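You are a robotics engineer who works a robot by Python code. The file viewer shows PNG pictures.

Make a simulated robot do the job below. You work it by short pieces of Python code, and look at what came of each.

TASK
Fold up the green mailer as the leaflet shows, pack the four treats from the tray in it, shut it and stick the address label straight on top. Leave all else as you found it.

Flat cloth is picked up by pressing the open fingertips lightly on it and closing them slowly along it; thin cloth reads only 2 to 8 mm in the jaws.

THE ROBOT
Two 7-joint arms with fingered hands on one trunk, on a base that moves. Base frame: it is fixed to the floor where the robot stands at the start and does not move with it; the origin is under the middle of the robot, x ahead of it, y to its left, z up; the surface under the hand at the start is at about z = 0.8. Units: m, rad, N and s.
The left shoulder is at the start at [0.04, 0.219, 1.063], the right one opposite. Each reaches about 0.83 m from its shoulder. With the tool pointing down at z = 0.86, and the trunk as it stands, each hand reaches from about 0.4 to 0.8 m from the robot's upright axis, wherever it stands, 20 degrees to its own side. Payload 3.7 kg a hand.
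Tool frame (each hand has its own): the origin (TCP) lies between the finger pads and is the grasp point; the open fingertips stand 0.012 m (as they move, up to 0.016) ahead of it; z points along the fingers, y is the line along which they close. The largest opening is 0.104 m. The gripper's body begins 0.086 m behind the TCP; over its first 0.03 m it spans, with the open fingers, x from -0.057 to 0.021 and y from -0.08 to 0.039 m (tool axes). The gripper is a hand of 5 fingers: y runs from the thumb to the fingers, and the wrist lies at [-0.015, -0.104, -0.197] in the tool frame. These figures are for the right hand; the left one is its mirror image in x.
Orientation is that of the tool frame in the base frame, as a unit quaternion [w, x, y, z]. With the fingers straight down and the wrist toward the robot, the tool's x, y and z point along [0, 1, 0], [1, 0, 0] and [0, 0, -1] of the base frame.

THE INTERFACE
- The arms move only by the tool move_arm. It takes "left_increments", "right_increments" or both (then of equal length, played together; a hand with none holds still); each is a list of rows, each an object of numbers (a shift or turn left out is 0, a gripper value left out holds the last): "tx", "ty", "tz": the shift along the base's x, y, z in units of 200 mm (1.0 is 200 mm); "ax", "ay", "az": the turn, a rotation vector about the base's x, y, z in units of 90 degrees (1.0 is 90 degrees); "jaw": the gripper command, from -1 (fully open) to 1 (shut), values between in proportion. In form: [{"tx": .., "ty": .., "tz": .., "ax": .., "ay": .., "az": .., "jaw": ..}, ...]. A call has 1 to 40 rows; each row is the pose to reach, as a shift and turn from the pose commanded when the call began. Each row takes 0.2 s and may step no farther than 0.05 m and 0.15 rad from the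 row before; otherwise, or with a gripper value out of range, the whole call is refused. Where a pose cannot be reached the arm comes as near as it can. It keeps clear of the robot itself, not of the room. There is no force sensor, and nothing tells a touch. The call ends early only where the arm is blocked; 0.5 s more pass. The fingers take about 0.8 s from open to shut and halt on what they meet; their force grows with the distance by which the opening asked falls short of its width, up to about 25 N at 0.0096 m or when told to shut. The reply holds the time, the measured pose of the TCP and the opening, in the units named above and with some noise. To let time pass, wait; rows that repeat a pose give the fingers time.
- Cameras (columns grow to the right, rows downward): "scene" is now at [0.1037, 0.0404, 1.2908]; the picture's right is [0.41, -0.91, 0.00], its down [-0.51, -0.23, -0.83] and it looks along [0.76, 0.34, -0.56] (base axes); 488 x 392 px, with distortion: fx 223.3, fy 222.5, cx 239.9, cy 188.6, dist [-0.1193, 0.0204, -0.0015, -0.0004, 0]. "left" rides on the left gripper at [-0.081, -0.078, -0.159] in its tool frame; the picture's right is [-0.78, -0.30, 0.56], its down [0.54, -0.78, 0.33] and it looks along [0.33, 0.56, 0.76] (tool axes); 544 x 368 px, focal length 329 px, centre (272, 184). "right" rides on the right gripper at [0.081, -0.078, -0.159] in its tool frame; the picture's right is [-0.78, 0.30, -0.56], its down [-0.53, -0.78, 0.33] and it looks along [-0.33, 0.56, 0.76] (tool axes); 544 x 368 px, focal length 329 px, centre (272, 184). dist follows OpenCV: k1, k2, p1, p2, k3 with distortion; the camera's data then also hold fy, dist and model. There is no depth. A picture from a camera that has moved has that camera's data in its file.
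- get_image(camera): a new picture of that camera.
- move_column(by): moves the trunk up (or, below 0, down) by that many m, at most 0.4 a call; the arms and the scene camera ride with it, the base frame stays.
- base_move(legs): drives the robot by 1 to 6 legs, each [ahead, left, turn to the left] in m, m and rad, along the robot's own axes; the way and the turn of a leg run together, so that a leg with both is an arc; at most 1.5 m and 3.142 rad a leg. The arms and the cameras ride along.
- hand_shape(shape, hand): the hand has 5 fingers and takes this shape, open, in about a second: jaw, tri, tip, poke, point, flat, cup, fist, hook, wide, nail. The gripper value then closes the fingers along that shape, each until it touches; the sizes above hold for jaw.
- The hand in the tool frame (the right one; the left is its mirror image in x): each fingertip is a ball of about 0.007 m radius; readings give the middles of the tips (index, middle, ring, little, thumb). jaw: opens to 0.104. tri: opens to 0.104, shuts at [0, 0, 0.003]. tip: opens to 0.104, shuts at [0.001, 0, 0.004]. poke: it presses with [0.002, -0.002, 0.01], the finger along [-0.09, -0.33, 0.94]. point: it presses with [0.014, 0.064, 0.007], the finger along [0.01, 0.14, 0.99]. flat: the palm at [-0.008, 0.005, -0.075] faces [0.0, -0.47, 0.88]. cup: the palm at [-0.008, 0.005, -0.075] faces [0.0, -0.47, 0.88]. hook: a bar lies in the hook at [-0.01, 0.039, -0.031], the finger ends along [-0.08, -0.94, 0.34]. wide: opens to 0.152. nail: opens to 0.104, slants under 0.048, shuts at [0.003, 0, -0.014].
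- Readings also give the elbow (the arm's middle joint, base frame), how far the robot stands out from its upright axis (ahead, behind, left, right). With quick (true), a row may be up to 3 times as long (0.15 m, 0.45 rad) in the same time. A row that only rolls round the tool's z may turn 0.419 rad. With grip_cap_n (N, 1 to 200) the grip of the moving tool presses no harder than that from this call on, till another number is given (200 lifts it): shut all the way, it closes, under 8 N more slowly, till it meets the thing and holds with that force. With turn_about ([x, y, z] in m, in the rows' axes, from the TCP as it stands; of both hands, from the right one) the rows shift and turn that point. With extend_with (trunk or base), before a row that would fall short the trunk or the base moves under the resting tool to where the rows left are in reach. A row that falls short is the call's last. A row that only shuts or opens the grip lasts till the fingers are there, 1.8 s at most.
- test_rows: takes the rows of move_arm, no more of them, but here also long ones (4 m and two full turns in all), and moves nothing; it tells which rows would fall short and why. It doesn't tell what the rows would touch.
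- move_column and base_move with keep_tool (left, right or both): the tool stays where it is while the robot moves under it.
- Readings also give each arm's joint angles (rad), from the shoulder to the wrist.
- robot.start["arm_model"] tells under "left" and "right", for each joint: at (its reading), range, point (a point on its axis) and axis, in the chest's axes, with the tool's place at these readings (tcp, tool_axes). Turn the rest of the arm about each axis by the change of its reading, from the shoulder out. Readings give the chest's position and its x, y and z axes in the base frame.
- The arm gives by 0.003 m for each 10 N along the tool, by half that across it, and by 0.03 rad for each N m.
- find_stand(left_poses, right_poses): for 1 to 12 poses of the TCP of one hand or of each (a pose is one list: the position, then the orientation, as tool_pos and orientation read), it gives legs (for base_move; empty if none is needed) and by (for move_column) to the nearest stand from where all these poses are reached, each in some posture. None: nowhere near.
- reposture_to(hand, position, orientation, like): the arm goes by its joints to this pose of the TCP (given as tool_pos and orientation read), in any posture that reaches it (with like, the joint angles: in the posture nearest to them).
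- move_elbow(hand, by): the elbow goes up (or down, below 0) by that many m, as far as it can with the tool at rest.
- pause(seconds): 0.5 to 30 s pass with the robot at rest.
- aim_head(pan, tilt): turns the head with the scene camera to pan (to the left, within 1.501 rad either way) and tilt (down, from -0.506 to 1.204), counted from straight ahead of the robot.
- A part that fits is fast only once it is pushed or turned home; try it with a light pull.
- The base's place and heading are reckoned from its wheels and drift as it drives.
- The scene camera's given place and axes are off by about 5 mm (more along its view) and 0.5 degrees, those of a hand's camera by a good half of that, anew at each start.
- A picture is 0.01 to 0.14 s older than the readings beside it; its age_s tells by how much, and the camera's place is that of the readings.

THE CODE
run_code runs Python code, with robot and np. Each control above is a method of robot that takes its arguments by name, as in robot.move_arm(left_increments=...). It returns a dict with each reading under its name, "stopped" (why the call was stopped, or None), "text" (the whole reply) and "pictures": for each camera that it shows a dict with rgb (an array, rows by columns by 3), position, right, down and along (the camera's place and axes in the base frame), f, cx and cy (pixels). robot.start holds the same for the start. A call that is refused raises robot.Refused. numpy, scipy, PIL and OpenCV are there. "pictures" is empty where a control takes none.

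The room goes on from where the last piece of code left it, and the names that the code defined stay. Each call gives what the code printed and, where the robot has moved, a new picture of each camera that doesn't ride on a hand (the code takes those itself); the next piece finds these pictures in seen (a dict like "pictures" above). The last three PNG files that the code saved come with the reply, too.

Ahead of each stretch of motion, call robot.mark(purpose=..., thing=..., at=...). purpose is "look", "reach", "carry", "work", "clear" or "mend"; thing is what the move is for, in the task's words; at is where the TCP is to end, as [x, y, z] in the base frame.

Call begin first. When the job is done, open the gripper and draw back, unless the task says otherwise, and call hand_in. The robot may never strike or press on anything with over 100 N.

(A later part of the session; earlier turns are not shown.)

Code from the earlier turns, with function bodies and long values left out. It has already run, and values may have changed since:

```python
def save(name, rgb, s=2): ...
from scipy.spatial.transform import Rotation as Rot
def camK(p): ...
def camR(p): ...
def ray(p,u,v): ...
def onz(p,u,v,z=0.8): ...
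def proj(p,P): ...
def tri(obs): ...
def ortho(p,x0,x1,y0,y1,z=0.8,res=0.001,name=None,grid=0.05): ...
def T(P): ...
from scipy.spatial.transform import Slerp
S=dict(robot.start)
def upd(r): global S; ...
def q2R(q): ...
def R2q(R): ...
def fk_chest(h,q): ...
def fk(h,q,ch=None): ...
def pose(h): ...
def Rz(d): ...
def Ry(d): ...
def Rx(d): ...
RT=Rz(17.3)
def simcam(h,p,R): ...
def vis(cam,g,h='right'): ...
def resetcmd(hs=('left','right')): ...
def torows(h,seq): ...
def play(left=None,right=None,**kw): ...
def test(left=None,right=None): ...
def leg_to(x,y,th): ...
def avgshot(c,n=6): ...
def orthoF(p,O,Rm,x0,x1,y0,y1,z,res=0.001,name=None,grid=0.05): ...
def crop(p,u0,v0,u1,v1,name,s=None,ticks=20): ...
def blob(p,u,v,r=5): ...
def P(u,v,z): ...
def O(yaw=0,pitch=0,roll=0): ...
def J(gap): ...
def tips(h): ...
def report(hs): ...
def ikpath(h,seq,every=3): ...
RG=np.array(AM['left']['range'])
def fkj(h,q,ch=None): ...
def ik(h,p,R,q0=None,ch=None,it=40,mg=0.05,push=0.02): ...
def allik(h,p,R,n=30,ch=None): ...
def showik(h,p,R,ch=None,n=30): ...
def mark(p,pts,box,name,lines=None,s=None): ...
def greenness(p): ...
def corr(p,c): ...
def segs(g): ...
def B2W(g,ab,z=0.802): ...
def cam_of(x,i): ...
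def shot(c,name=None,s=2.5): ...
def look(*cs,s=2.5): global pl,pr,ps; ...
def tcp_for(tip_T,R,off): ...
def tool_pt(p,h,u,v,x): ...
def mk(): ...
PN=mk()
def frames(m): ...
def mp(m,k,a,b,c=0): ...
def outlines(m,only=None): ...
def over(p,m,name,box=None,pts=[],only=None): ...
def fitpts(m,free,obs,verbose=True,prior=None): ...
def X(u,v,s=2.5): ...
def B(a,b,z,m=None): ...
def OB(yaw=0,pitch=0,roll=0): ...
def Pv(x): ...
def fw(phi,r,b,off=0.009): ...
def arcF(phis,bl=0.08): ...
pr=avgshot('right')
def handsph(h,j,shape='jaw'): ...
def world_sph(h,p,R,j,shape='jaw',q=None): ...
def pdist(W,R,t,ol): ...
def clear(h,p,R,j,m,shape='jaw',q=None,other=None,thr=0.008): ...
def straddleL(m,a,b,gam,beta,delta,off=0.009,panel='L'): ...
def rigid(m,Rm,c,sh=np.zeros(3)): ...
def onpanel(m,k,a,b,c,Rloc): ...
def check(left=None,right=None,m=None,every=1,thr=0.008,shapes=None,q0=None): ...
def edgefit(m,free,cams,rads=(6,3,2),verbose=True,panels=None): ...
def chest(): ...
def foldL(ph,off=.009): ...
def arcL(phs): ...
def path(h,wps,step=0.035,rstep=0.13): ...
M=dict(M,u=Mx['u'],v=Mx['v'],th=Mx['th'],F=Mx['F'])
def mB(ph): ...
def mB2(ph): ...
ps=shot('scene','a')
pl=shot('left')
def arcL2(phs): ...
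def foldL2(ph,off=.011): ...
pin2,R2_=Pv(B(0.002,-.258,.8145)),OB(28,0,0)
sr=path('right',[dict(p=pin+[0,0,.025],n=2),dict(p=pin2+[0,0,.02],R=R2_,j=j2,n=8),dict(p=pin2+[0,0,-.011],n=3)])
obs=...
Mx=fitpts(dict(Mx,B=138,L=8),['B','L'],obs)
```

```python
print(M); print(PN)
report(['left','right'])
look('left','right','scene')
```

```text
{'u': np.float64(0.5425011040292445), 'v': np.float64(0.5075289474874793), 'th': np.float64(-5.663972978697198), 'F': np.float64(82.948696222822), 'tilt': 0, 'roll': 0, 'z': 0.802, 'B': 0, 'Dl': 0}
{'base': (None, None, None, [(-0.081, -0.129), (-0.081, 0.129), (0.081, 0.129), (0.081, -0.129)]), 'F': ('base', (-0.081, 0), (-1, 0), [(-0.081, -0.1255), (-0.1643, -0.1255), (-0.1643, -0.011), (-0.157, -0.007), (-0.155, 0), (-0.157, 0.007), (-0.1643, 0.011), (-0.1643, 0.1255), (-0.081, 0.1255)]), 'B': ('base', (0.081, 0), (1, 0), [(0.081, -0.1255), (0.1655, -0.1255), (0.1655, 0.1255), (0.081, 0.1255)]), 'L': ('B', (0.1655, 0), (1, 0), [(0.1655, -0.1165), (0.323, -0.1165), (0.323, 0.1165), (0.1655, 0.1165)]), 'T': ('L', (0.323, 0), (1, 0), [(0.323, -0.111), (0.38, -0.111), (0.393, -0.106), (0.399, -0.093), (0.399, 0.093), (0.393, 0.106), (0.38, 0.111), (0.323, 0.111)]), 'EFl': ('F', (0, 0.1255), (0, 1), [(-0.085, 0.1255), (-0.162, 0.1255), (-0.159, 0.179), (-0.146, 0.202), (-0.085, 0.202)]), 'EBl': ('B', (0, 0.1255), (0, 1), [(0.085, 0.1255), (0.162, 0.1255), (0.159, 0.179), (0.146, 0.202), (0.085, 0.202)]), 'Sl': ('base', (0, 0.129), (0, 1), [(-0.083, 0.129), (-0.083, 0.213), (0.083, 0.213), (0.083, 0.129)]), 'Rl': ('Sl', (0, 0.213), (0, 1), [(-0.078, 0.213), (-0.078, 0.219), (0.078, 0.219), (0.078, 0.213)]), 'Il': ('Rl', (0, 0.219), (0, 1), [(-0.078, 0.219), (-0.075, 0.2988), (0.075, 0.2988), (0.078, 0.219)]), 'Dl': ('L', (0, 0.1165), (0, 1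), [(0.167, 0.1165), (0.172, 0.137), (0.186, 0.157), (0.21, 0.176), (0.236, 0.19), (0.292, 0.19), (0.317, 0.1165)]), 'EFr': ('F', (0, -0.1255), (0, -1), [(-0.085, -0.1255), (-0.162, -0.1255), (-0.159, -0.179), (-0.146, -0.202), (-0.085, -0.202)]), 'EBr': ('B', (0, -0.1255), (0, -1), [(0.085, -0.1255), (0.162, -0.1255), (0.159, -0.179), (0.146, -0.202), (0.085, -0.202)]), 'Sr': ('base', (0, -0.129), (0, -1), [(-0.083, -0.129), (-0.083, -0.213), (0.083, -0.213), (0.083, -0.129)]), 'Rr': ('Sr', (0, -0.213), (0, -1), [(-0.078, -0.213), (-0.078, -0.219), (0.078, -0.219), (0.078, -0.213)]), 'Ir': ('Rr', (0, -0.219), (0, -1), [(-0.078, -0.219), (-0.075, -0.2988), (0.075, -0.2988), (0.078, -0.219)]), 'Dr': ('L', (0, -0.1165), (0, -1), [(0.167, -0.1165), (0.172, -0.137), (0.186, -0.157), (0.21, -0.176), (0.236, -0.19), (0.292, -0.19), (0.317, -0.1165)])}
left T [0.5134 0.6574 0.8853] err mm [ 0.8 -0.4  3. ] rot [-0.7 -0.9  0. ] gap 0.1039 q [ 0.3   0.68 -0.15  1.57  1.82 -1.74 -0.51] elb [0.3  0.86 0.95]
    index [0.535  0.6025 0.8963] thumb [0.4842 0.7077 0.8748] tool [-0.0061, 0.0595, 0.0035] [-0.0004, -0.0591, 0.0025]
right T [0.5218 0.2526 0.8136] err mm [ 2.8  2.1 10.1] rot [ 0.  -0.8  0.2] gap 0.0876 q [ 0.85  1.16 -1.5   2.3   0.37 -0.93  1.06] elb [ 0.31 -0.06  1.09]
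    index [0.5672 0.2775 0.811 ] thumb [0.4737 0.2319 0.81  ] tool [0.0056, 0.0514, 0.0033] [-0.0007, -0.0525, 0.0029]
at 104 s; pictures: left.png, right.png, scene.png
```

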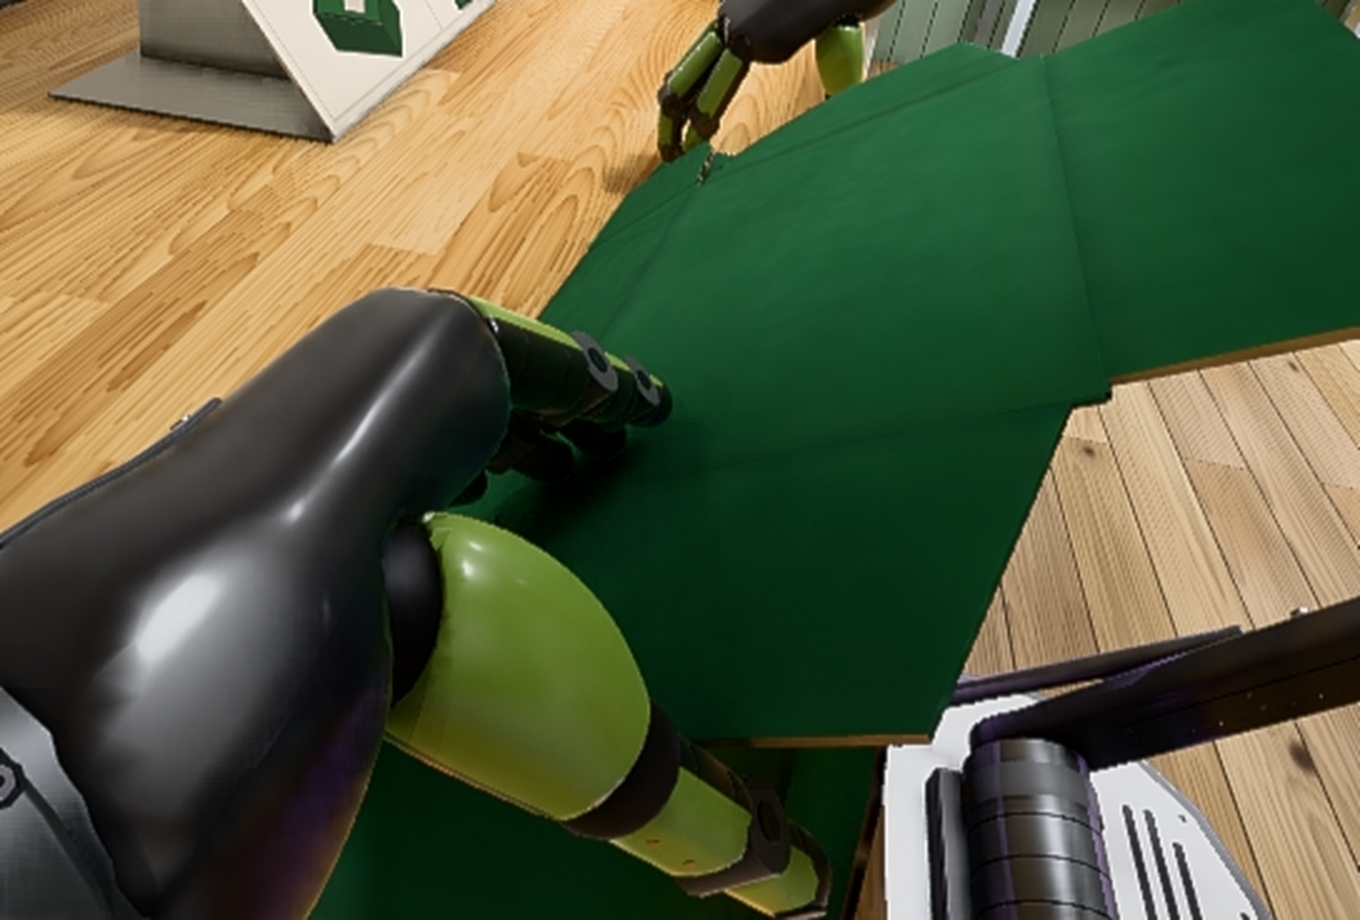

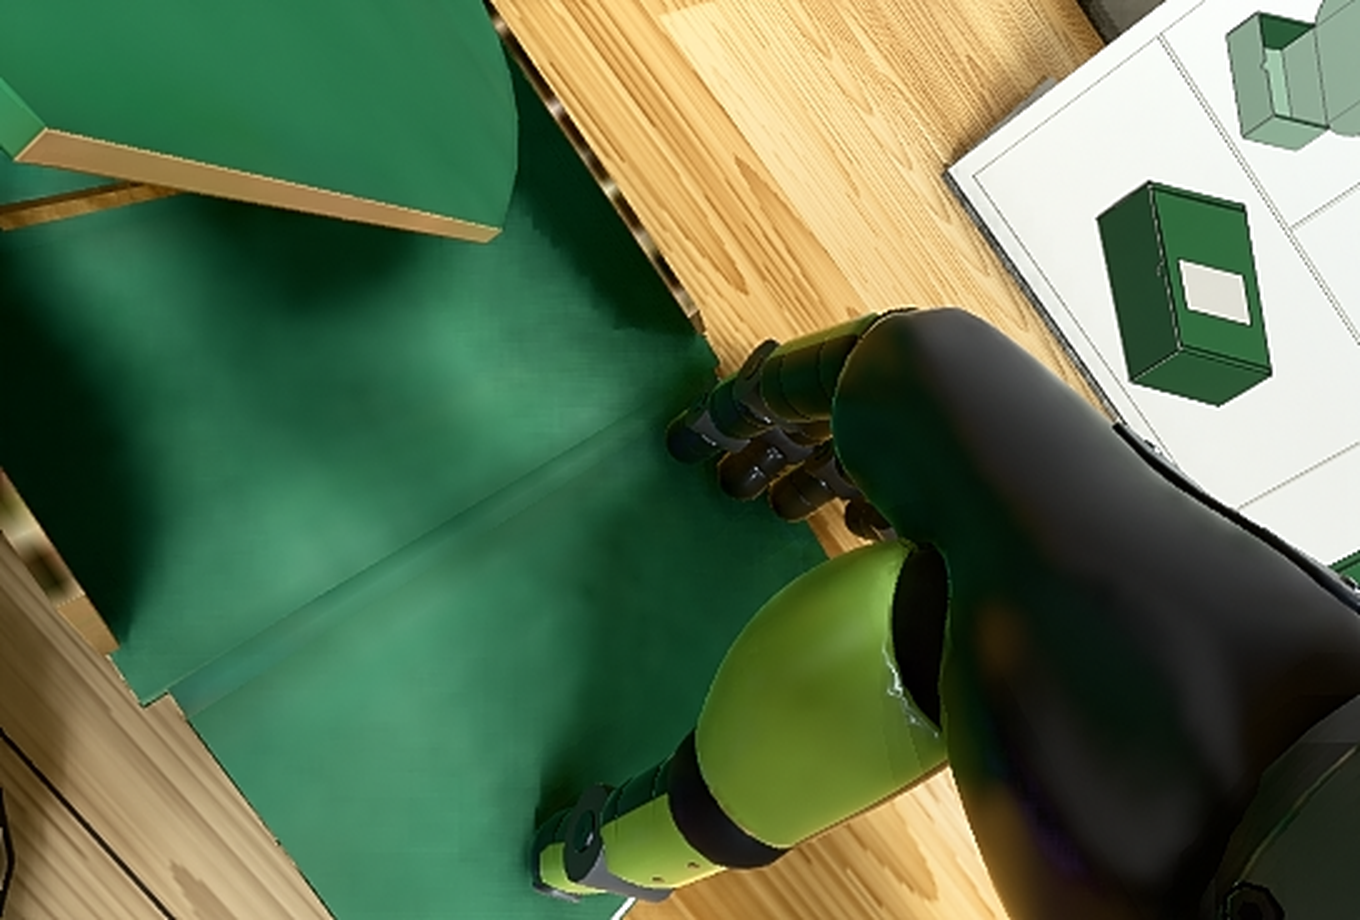

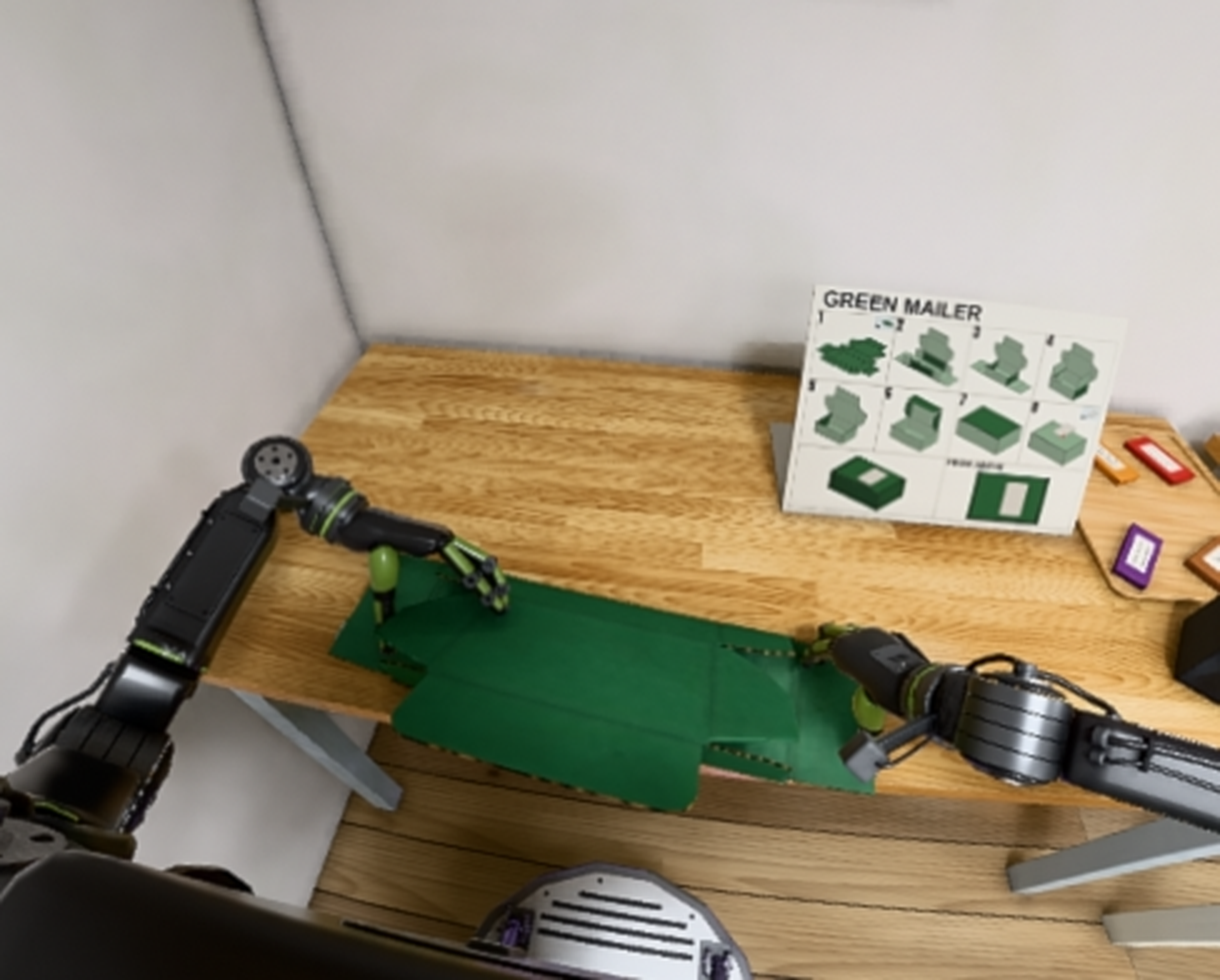

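```python
obs=[(pr,'Dr',0.292,-0.19,*X(497,234)),(pr,'Dr',0.317,-0.1165,*X(32,145)),
     (pl,'Dl',0.292,0.19,*X(930,740)),(pl,'Dl',0.317,0.1165,*X(1072,409)),(pl,'L',0.323,0.1165,*X(1110,397)),
     (pl,'Dr',0.292,-0.19,*X(960,44)),(ps,'Dr',0.292,-0.19,*X(796,740)),(ps,'T',0.393,-0.106,*X(692,804)),(ps,'T',0.393,0.106,*X(394,730))]
Mx=fitpts(dict(M,B=135,L=5),['B','L','T','Dl','Dr'],obs)
over(ps,Mx,'scene',box=(110,200,380,340));over(pr,Mx,'right');over(pl,Mx,'left')
```

```text
{'B': 92.0271, 'L': 99.1297, 'T': -33.94, 'Dl': -40.4249, 'Dr': -22.0391} [ -56.7   -0.2  -72.2  -77.7  -79.5  -34.4 -108.3   80.5 -115.6   88.7  -36.7   27.6   -6.1  -10.9   -5.8   -3.2   19.4    0.4]
at 104 s; pictures: scene.png, right.png, left.png
```

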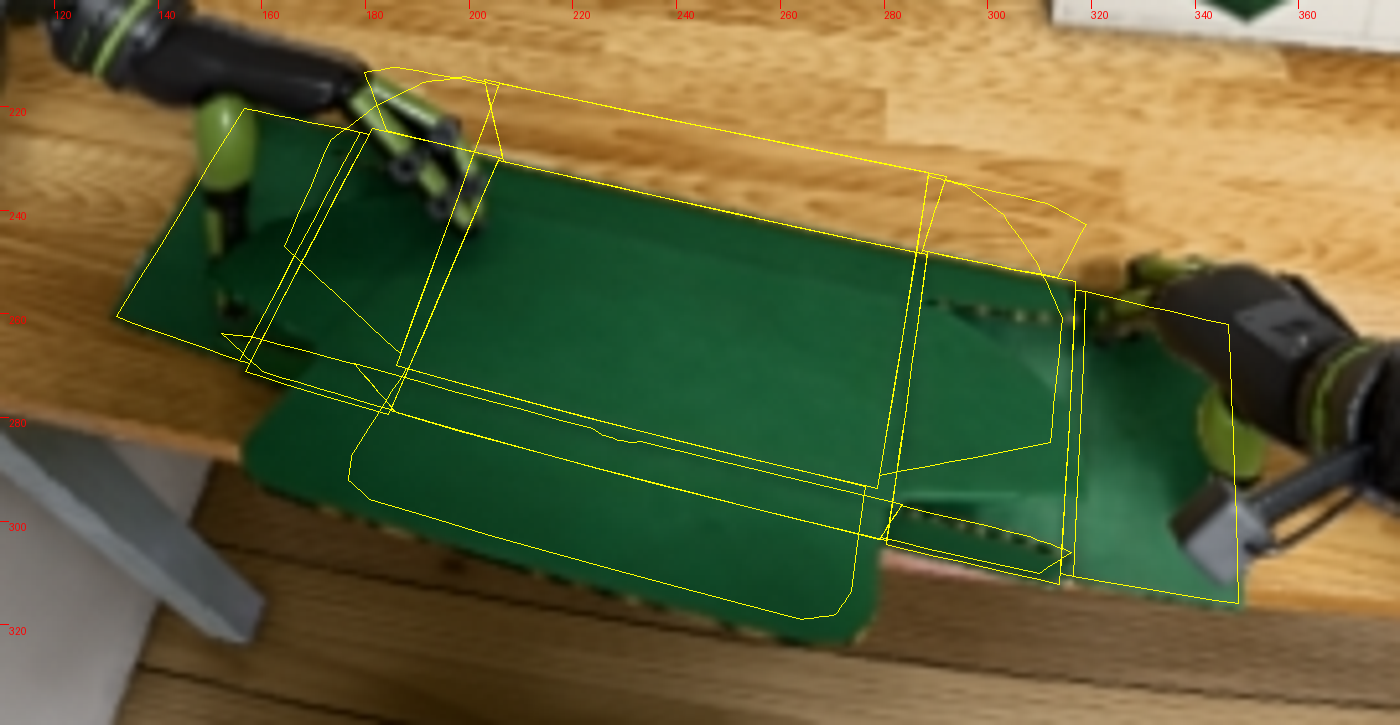

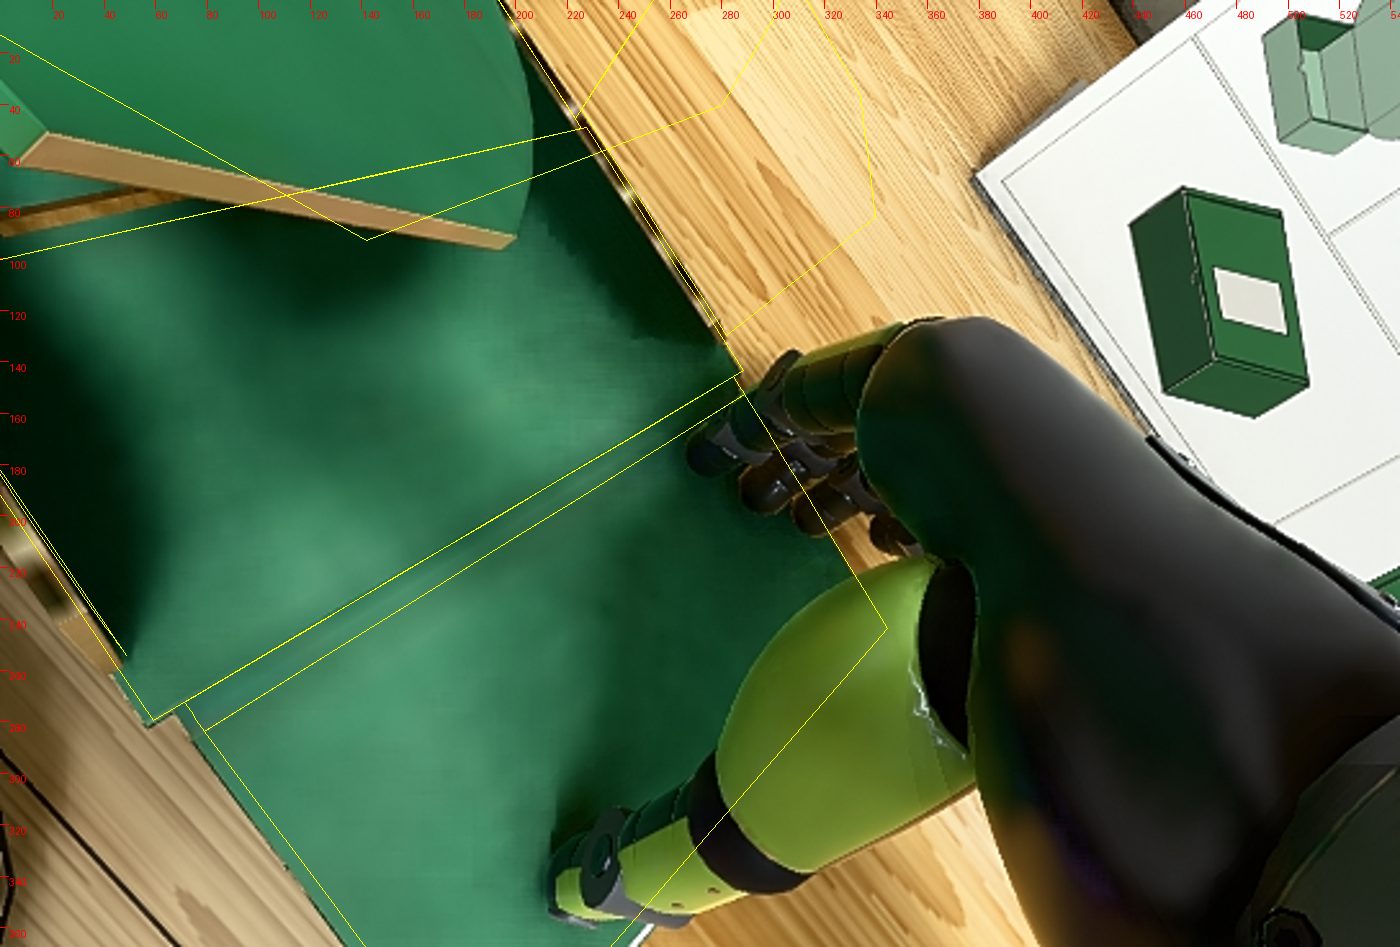

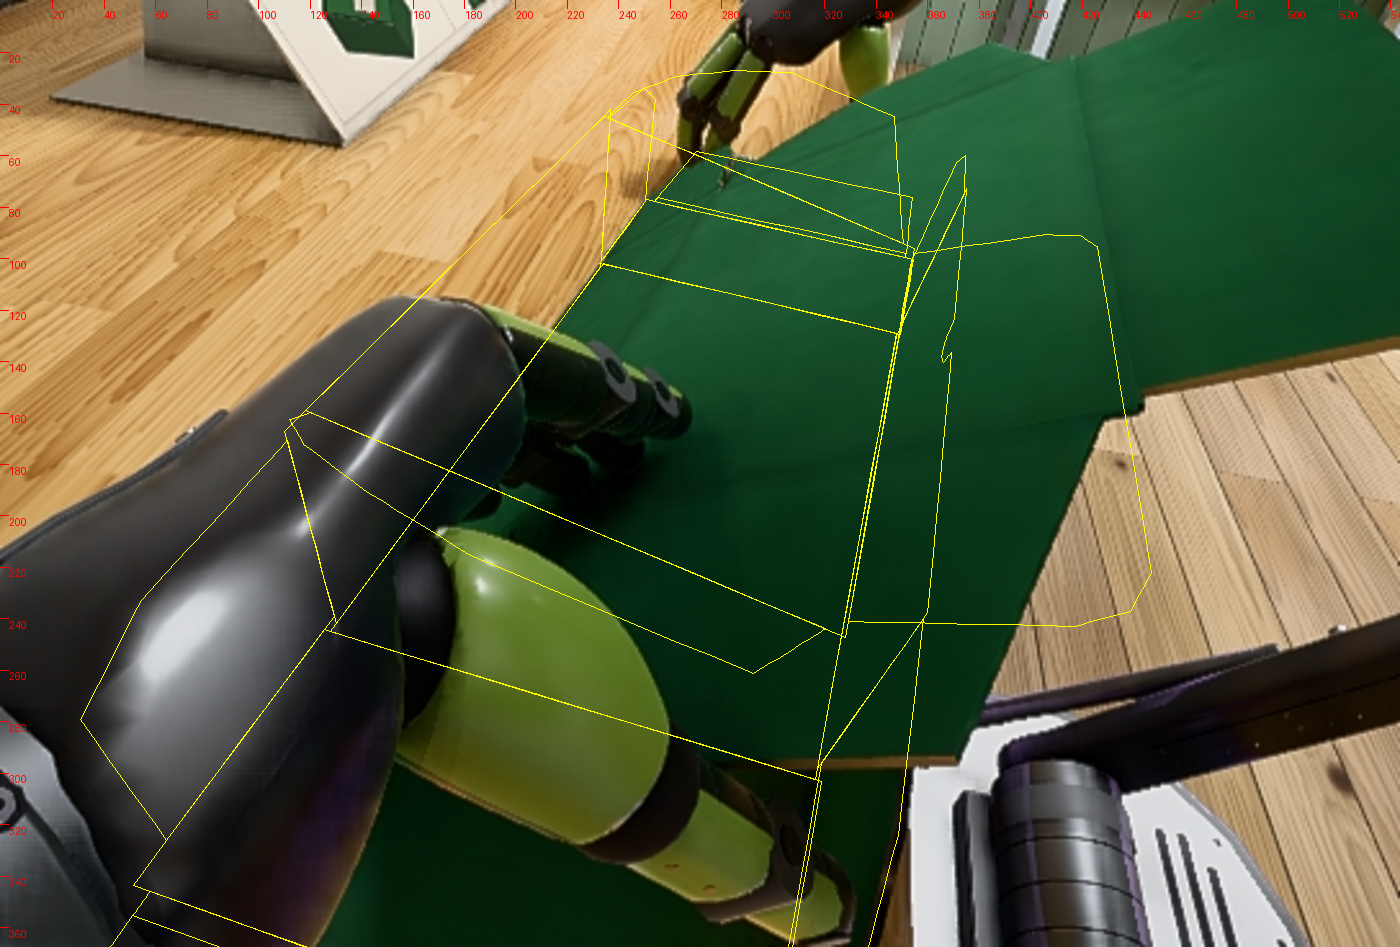

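```python
Mx=dict(M,B=135,L=8)
over(ps,Mx,'scene',box=(110,200,380,340));over(pr,Mx,'right');over(pl,Mx,'left')
for o in obs:print(o[1:],np.round(proj(o[0],RT@mp(Mx,*o[1:4])),1))
print(T(tri([(pr,*X(497,234)),(pl,*X(960,44)),(ps,*X(796,740))])[0]),tri([(pr,*X(497,234)),(pl,*X(960,44)),(ps,*X(796,740))])[1],mp(Mx,'Dr',.292,-.19))
```

```text
('Dr', 0.292, -0.19, 198.5, 93.3) [ 66.6 -33.7]
('Dr', 0.317, -0.1165, 12.5, 57.7) [-1561.  -2068.8]
('Dl', 0.292, 0.19, 371.7, 295.7) [358.5 274.4]
('Dl', 0.317, 0.1165, 428.5, 163.29999999999998) [419.  142.4]
('L', 0.323, 0.1165, 443.7, 158.5) [432.3 138.6]
('Dr', 0.292, -0.19, 383.7, 17.3) [381.5   6.7]
('Dr', 0.292, -0.19, 318.09999999999997, 295.7) [319.8 289.7]
('T', 0.393, -0.106, 276.5, 321.3) [276.2 312.9]
('T', 0.393, 0.106, 157.29999999999998, 291.7) [158.1 280.2]
[0.4425 0.3176 0.9267] [array([-111.4,   -8.7]), array([-4.2, -2.4]), array([ 4.5, -2.7])] [0.4444 0.3263 0.9379]
at 104 s; pictures: scene.png, right.png, left.png
```

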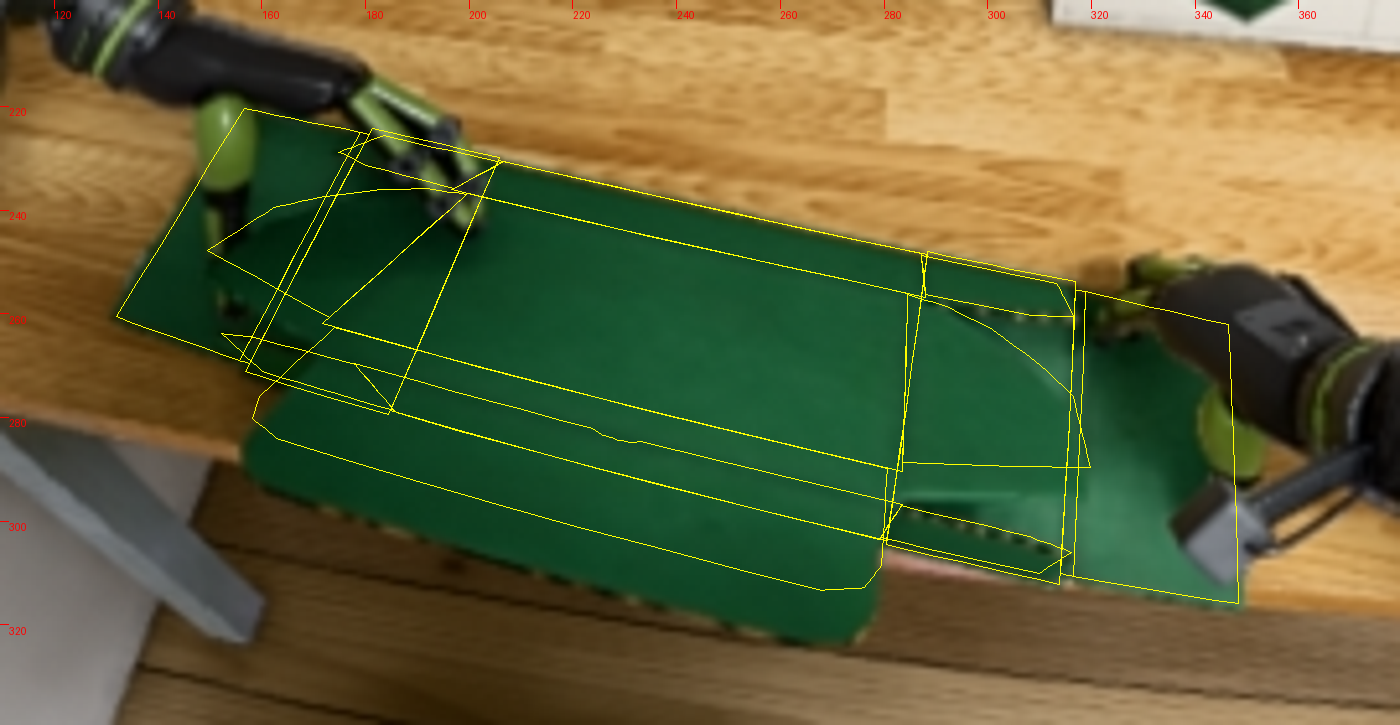

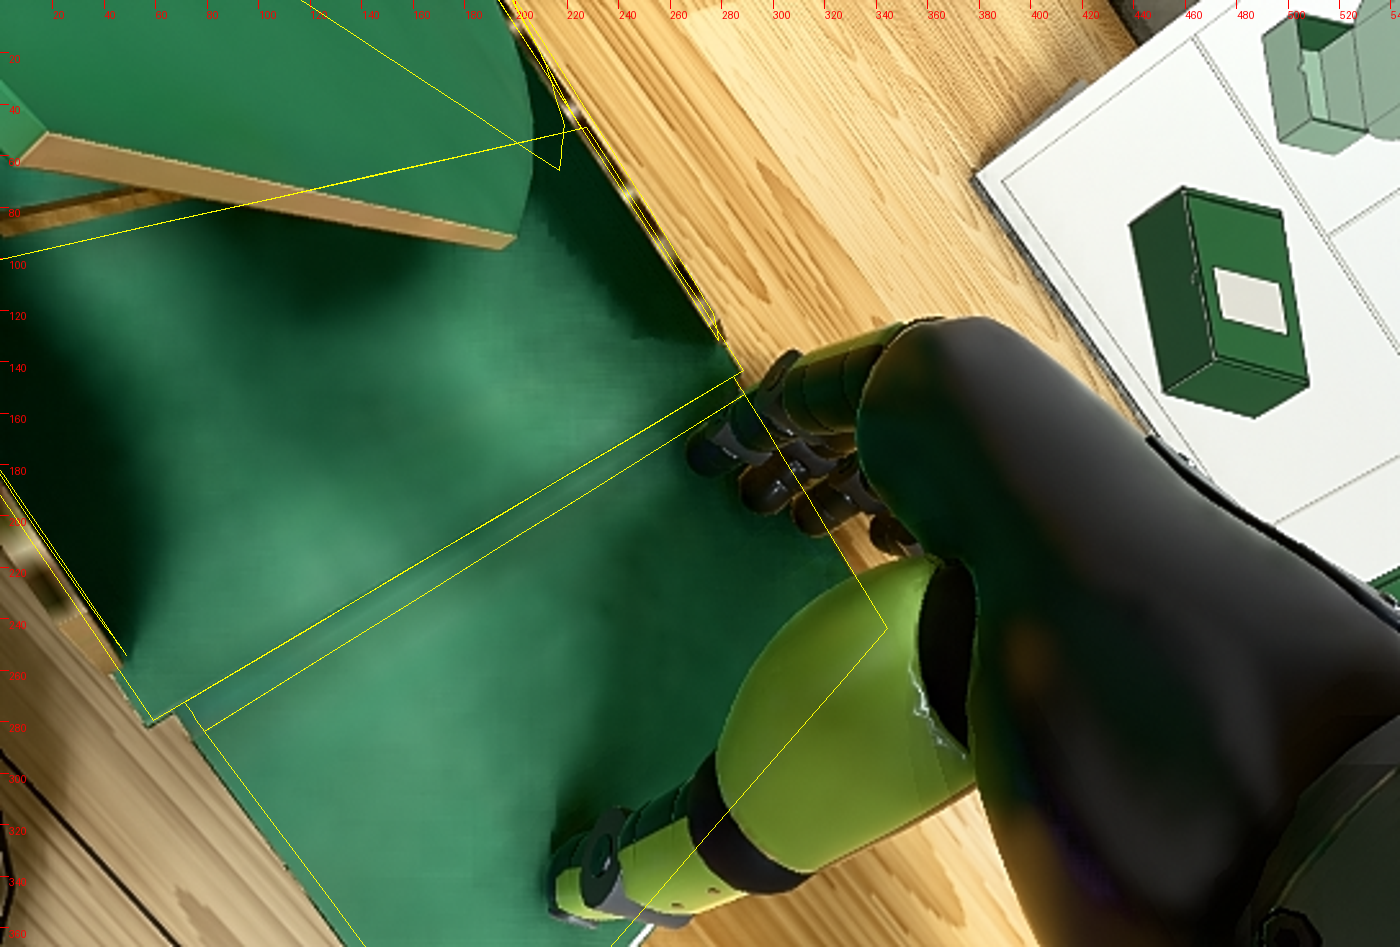

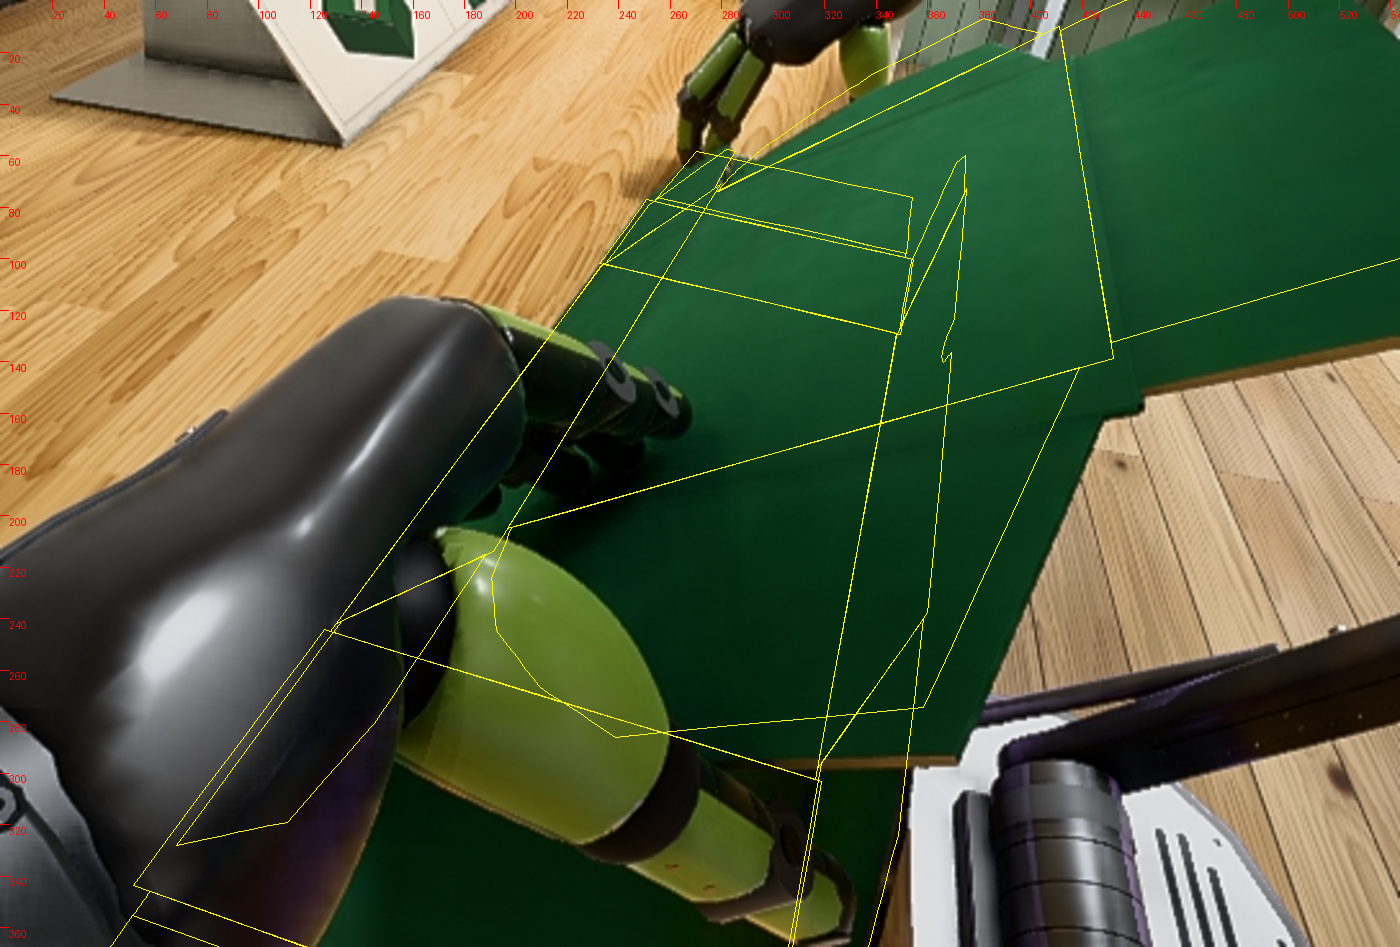

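```python
obs[0]=(pr,'Dr',0.236,-0.19,*X(503,238));obs[1]=(pr,'Dr',0.292,-0.19,*X(32,145))
Mx=fitpts(dict(M,B=138,L=8),['B','L','T','Dl','Dr'],obs)
Mx=fitpts(dict(M,B=138,L=8),['B','L','T','Dl','Dr'],obs+[(ps,'EBr',(0.162,-0.1255),(0.159,-0.179),*X(765,651)),(pl,'EBr',(0.162,-0.1255),(0.159,-0.179),*X(703,170))])
```

```text
{'B': 130.0253, 'L': 20.6707, 'T': -0.8298, 'Dl': 4.7372, 'Dr': 4.72} [ -3.1 -11.2  -7.7  -5.5  -6.4   3.   -7.8   0.9 -10.    3.8  -0.5   3.5  -0.5  -0.3  -2.9   1.1   1.2  -1.9]
{'B': 130.4175, 'L': 20.1305, 'T': -0.9436, 'Dl': 4.4032, 'Dr': 4.421} [ -3.3 -11.2  -8.6  -6.3  -5.9   2.8  -7.4   1.1  -9.5   4.   -0.3   3.3  -0.5  -0.3  -2.8   1.2   1.1  -1.9   2.5   5.1]
at 104 s; pictures: none, as the robot has not moved
```

```python
print(np.round(RG,2))
def HS(s,psi,gam,rol=0,m=None):
    """handshake orientation: s=+1 left side; z inward (psi toward +a), gam below the horizontal"""
    ps_,g=np.radians([psi,gam]);z=np.array([np.cos(g)*np.sin(ps_),-s*np.cos(g)*np.cos(ps_),-np.sin(g)]);y=np.array([np.cos(ps_),s*np.sin(ps_),0])
    y=Rot.from_rotvec(z*np.radians(rol)*s).apply(y)
    return RT@Rz((m or M)['th'])@np.array([np.cross(y,z),y,z]).T
def touch(h,m,k,pT,n,R,j,gap=0.0):
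    """TCP (base) from pT along n (T frame) where the hand just touches panel k"""
    nm,C,r=handsph(h,j);F=frames(m)[k];W0=(C@R.T)@RT
    for s in np.arange(0.06,-0.03,-0.0005):
        d=pdist(W0+pT+s*n,*F,PN[k][3])-r-0.0013
        if d.min()<gap:break
    return RT@(pT+s*n),nm[int(d.argmin())]
def earpose(h,k,ph,psi,gam,r=0.058,z=0.836,gap=0,m=None,j=1):
    m=dict(m or M,**{k:ph});s=1 if k[-1]=='l' else -1;sa=1 if k[1]=='B' else -1
    Rp,tp=frames(m)[k];pT=Rp@[sa*(0.081+z-0.802),s*(0.1255+r),0]+tp;pT[2]=z;n=-Rp[:,2].copy();n[2]=0;n/=np.linalg.norm(n)
    R=HS(s,psi,gam,m=m);p,nm=touch(h,m,k,pT,n,R,j,gap);return p,R,nm
M=dict(M,B=86,L=1,F=84)
for k,PS in(('EBl',[-30,-22,-8,8,22,28]),('EFl',[48,40,25,8,-5,-10])):
    q=np.array(S['left_joint angles'])
    for ph,psi in zip([0,25,55,85,115,140],PS):
        mm=dict(M,**({'EBl':87} if k=='EFl' else {}));p,R,nm=earpose('left',k,ph,psi,48,m=mm);q,e=ik('left',p,R,q)
        print(k,ph,np.round(T(p),3),nm,'e%.3f'%e,np.round(q,2),clear('left',p,R,1,dict(mm,**{k:ph}),'jaw',q))
```

```text
[[-1.15  2.97]
 [-0.4   2.57]
 [-2.57  2.57]
 [ 0.03  2.51]
 [-2.86  2.86]
 [-2.01  2.01]
 [-3.    3.  ]]
EBl 0 [0.666 0.68  0.836] th_ e0.000 [ 0.59  0.57 -0.25  1.09  1.53 -1.48 -0.44] EBl:th_ -0,th 5
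EBl 25 [0.634 0.684 0.836] th_ e0.000 [ 0.36  0.65 -0.16  1.38  1.54 -1.35 -0.26] EBl:th_ -0,th 0,ix 7 | Sl:ri 8
EBl 55 [0.603 0.673 0.836] th e0.000 [ 0.08  0.69 -0.05  1.72  1.43 -1.11  0.04] EBl:th -0,th_ 2,ix 3,ix_ 8 | Sl:ri 7,li 7 | Rl:li 8
EBl 85 [0.583 0.648 0.836] ix e0.000 [-0.14  0.65 -0.01  2.    1.07 -0.92  0.47] EBl:ix -0,th 0,ix_ 4,th_ 4 | Sl:ri 7,li 7
EBl 115 [0.578 0.62  0.836] ix e0.000 [-0.22  0.46 -0.03  2.17  0.6  -0.95  0.81] EBl:ix -0,ix_ 3,th 4 | Sl:ri 7,li 7
EBl 140 [0.584 0.596 0.836] ix e0.000 [-0.21  0.32 -0.09  2.2   0.37 -1.01  0.92] base:ri 7,li 8 | EBl:ix -0,ix_ 1 | Sl:li 7
EFl 0 [0.455 0.701 0.836] ix_ e0.004 [-0.77 -0.02  0.37  2.46  0.51 -0.81  0.66] EFl:ix_ -0,ix 4
EFl 25 [0.485 0.7   0.836] ix e0.000 [-0.64  0.14  0.36  2.4   0.6  -0.9   0.66] EFl:ix -0,ix_ 0 | Sl:ri 7
EFl 55 [0.513 0.683 0.836] ix e0.000 [-0.52  0.39  0.29  2.28  0.83 -0.93  0.56] EFl:ix -0,ix_ 2,th 6 | Sl:ri 7,li 7 | Rl:li 7
EFl 85 [0.529 0.655 0.836] ix e0.000 [-0.36  0.59  0.15  2.14  1.09 -0.95  0.39] EFl:ix -0,th 3,ix_ 3,th_ 8 | Sl:ri 7,li 7
EFl 115 [0.527 0.623 0.836] th e0.000 [-0.22  0.66  0.02  2.07  1.24 -1.    0.24] base:ri 8 | EFl:th -0,ix 1,th_ 3,ix_ 6 | EBl:ix_ -9,mi_ -6,ri_ 6 | Sl:ri 7,li 7
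EFl 140 [0.516 0.602 0.836] th e0.000 [-0.19  0.65 -0.04  2.08  1.25 -1.03  0.21] base:ri 7,li 7 | EFl:th -0,th_ 1,ix 6 | EBl:mi_ -8,ri_ -8,li_ 6,ix_ 7 | Sl:li 7
at 104 s; pictures: none, as the robot has not moved
```

```python
def earpose(h,k,ph,psi,gam,rol=0,r=0.058,z=0.836,gap=0,m=None,j=1):
    m=dict(m or M,**{k:ph});s=1 if k[-1]=='l' else -1;sa=1 if k[1]=='B' else -1
    Rp,tp=frames(m)[k];pT=Rp@[sa*(0.081+z-0.802),s*(0.1255+r),0]+tp;pT[2]=z;n=-Rp[:,2].copy();n[2]=0;n/=np.linalg.norm(n)
    R=HS(s,psi,gam,rol,m=m);p,nm=touch(h,m,k,pT,n,R,j,gap);return p,R,nm
q0=np.array([-0.3,0.6,0.1,2.1,1.1,-1,0.4])
for psi,gam,rol in [(30,48,0),(25,40,0),(20,45,0),(30,60,0),(20,55,25),(20,55,-25),(30,55,25),(30,55,-25),(15,50,-40),(15,50,40)]:
    mm=dict(M,EBl=87);p,R,nm=earpose('left','EFl',0,psi,gam,rol,m=mm,gap=0.008);q,e=ik('left',p,R,q0)
    print(psi,gam,rol,np.round(T(p),3),nm,'e%.3f'%e,np.round(q,2),clear('left',p,R,1,mm,'jaw',q,thr=0.016))
```

```text
30 48 0 [0.44  0.702 0.836] ix_ e0.000 [-0.87  0.35  0.42  2.4   0.9  -0.73  0.52] EFl:ix_ 8,mi_ 15 | table:ri 10,ri_ 14
25 40 0 [0.439 0.702 0.836] ix_ e0.000 [-0.87  0.41  0.44  2.28  1.31 -0.67  0.23] EFl:ix_ 8,mi_ 14 | table:ri 8,li_ 8,ri_ 11
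20 45 0 [0.435 0.703 0.836] ix_ e0.000 [-0.87  0.47  0.46  2.3   1.26 -0.73  0.25] EFl:ix_ 8,mi_ 14 | table:ri 9,ri_ 13,li_ 15
30 60 0 [0.435 0.703 0.836] ix_ e0.011 [-0.82  0.37  0.37  2.46  0.64 -0.87  0.64] EFl:ix_ 8
20 55 25 [0.422 0.704 0.836] mi_ e0.000 [-0.93  0.59  0.46  2.27  1.55 -0.67 -0.37] EFl:mi_ 8,ix_ 16
20 55 -25 [0.44  0.702 0.836] ix_ e0.011 [-0.67  0.38  0.37  2.46  0.64 -1.21  0.94] EFl:ix_ 8
30 55 25 [0.432 0.703 0.836] mi_ e0.000 [-0.95  0.53  0.41  2.33  1.27 -0.54 -0.09] EFl:mi_ 8,ix_ 10
30 55 -25 [0.445 0.702 0.836] ix_ e0.021 [-0.62  0.23  0.36  2.46  0.5  -1.25  0.99] EFl:ix_ 8,ix 14
15 50 -40 [0.444 0.702 0.836] ix_ e0.004 [-0.58  0.43  0.36  2.46  0.67 -1.4   1.18] EFl:ix_ 8,ix 15
15 50 40 [0.421 0.704 0.836] mi_ e0.000 [-0.78  0.56  0.47  2.07  1.92 -0.98 -0.89] EFl:mi_ 8,ri_ 10
at 104 s; pictures: none, as the robot has not moved
```

```python
pe,Re,_=earpose('left','EBl',0,-30,45,gap=0.014,z=0.84,r=0.056)
p76,R76=foldL2(76)
print(T(p76),T(pe),Rot.from_matrix(Re@R76.T).magnitude())
Rmid=Slerp([0,1],Rot.from_matrix([R76,Re]))(0.5).as_matrix()
bl_=RT@Rz(M['th'])
wps=arcL2([131,120,109,98,87,78])+[dict(p=foldL2(78)[0]+bl_@[0.0,0.05,0.0],n=2),dict(p=RT@B(0.10,0.25,0.90),R=Rmid,j=-0.2,n=2),dict(p=RT@B(0.12,0.245,0.86),R=Re,j=0.8,n=2),dict(p=pe+bl_@[0.006,0.02,0.004],j=1,n=2),dict(p=pe,n=1)]
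sq=path('left',wps);print(len(sq))
for Bv in(82,89):
    print('B',Bv);check(left=sq[4:],m=dict(M,B=Bv,L=1),thr=0.01,q0={'left':ik('left',*sq[4][:2])[0]})
```

```text
[0.6247 0.64   0.9606] [0.6805 0.6762 0.84  ] 0.8427051346459804
22
B 82
l 2 [0.562 0.647 0.937]   Dl:li_ 5,ri_ 8
l 3 [0.572 0.646 0.944]   Dl:li_ -0,ri_ 2,mi_ 5,palm_ 7
l 4 [0.584 0.644 0.95 ]   L:li 7,ri_ 7,mi_ 8,ri 9 | Dl:li_ -8,ri_ -7,mi_ -6,ix_ -2
l 5 [0.596 0.643 0.956]   L:ri -2,mi_ -2,ri_ -1,mi 1 | Dl:ix_ -12,ri_ -10,mi_ -9,li -7
l 6 [0.619 0.64  0.96 ]   L:mi 5,ix 6,ix_ 6,ri 6 | Dl:mi 5,ri 6,ix_ 6,mi_ 6
l 7 [0.622 0.665 0.96 ]   Dl:mi 5,ri 6,ix 6,ix_ 6
l 8 [0.624 0.69  0.96 ]   Dl:mi 5,ri 6,ix 6,ix_ 6
l 17 [0.68  0.676 0.84 ]  [ 0.71  0.62 -0.47  0.96  1.73 -1.41 -0.48] EBl:th_ 10
B 89
l 0 [0.545 0.65  0.921]   Dl:li_ 3,palm_ 5,ri_ 5,mi_ 9
l 1 [0.552 0.648 0.929]   Dl:li_ -1,ri_ 0,palm_ 3,mi_ 3
l 2 [0.562 0.647 0.937]   L:li 8 | Dl:li_ -6,ri_ -6,mi_ -5,palm_ -4
l 3 [0.572 0.646 0.944]   L:mi_ 4,ri_ 4,li 4,ri 6 | Dl:mi_ -12,ix_ -12,ri_ -10,li_ -9
l 4 [0.584 0.644 0.95 ]   L:mi_ -6,ri -6,ix_ -5,ri_ -4 | Dl:ix_ -9,ri_ -9,mi_ -9,ri -5
l 5 [0.596 0.643 0.956]   L:mi -1,ix -0,ix_ 0,ri 0 | Dl:ri 0,ix_ 1,mi_ 1,mi 1
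l 17 [0.68  0.676 0.84 ]  [ 0.71  0.62 -0.47  0.96  1.73 -1.41 -0.48]
at 104 s; pictures: none, as the robot has not moved
```

```python
robot.mark(purpose='work',thing='back wall of the mailer',at=list(map(float,foldL2(75)[0])))
play(left=path('left',arcL2([133,122,110,98,86,75])))
look('left','right','scene')
over(ps,M,'scene',box=(100,100,380,340))
```

```text
left T [0.6277 0.6394 0.9623] err mm [ 0.2 -0.6  1.6] rot [-0.  -0.2 -0.1] gap 0.1039 q [ 0.46  0.57 -0.13  1.23  2.03 -1.54  0.3 ] elb [0.35 0.83 0.95]
    index [0.6773 0.6065 0.9554] thumb [0.5767 0.6663 0.9756] tool [-0.0061, 0.0595, 0.0035] [-0.0004, -0.0591, 0.0025]
at 107 s; pictures: scene, left.png, right.png, scene.png
```

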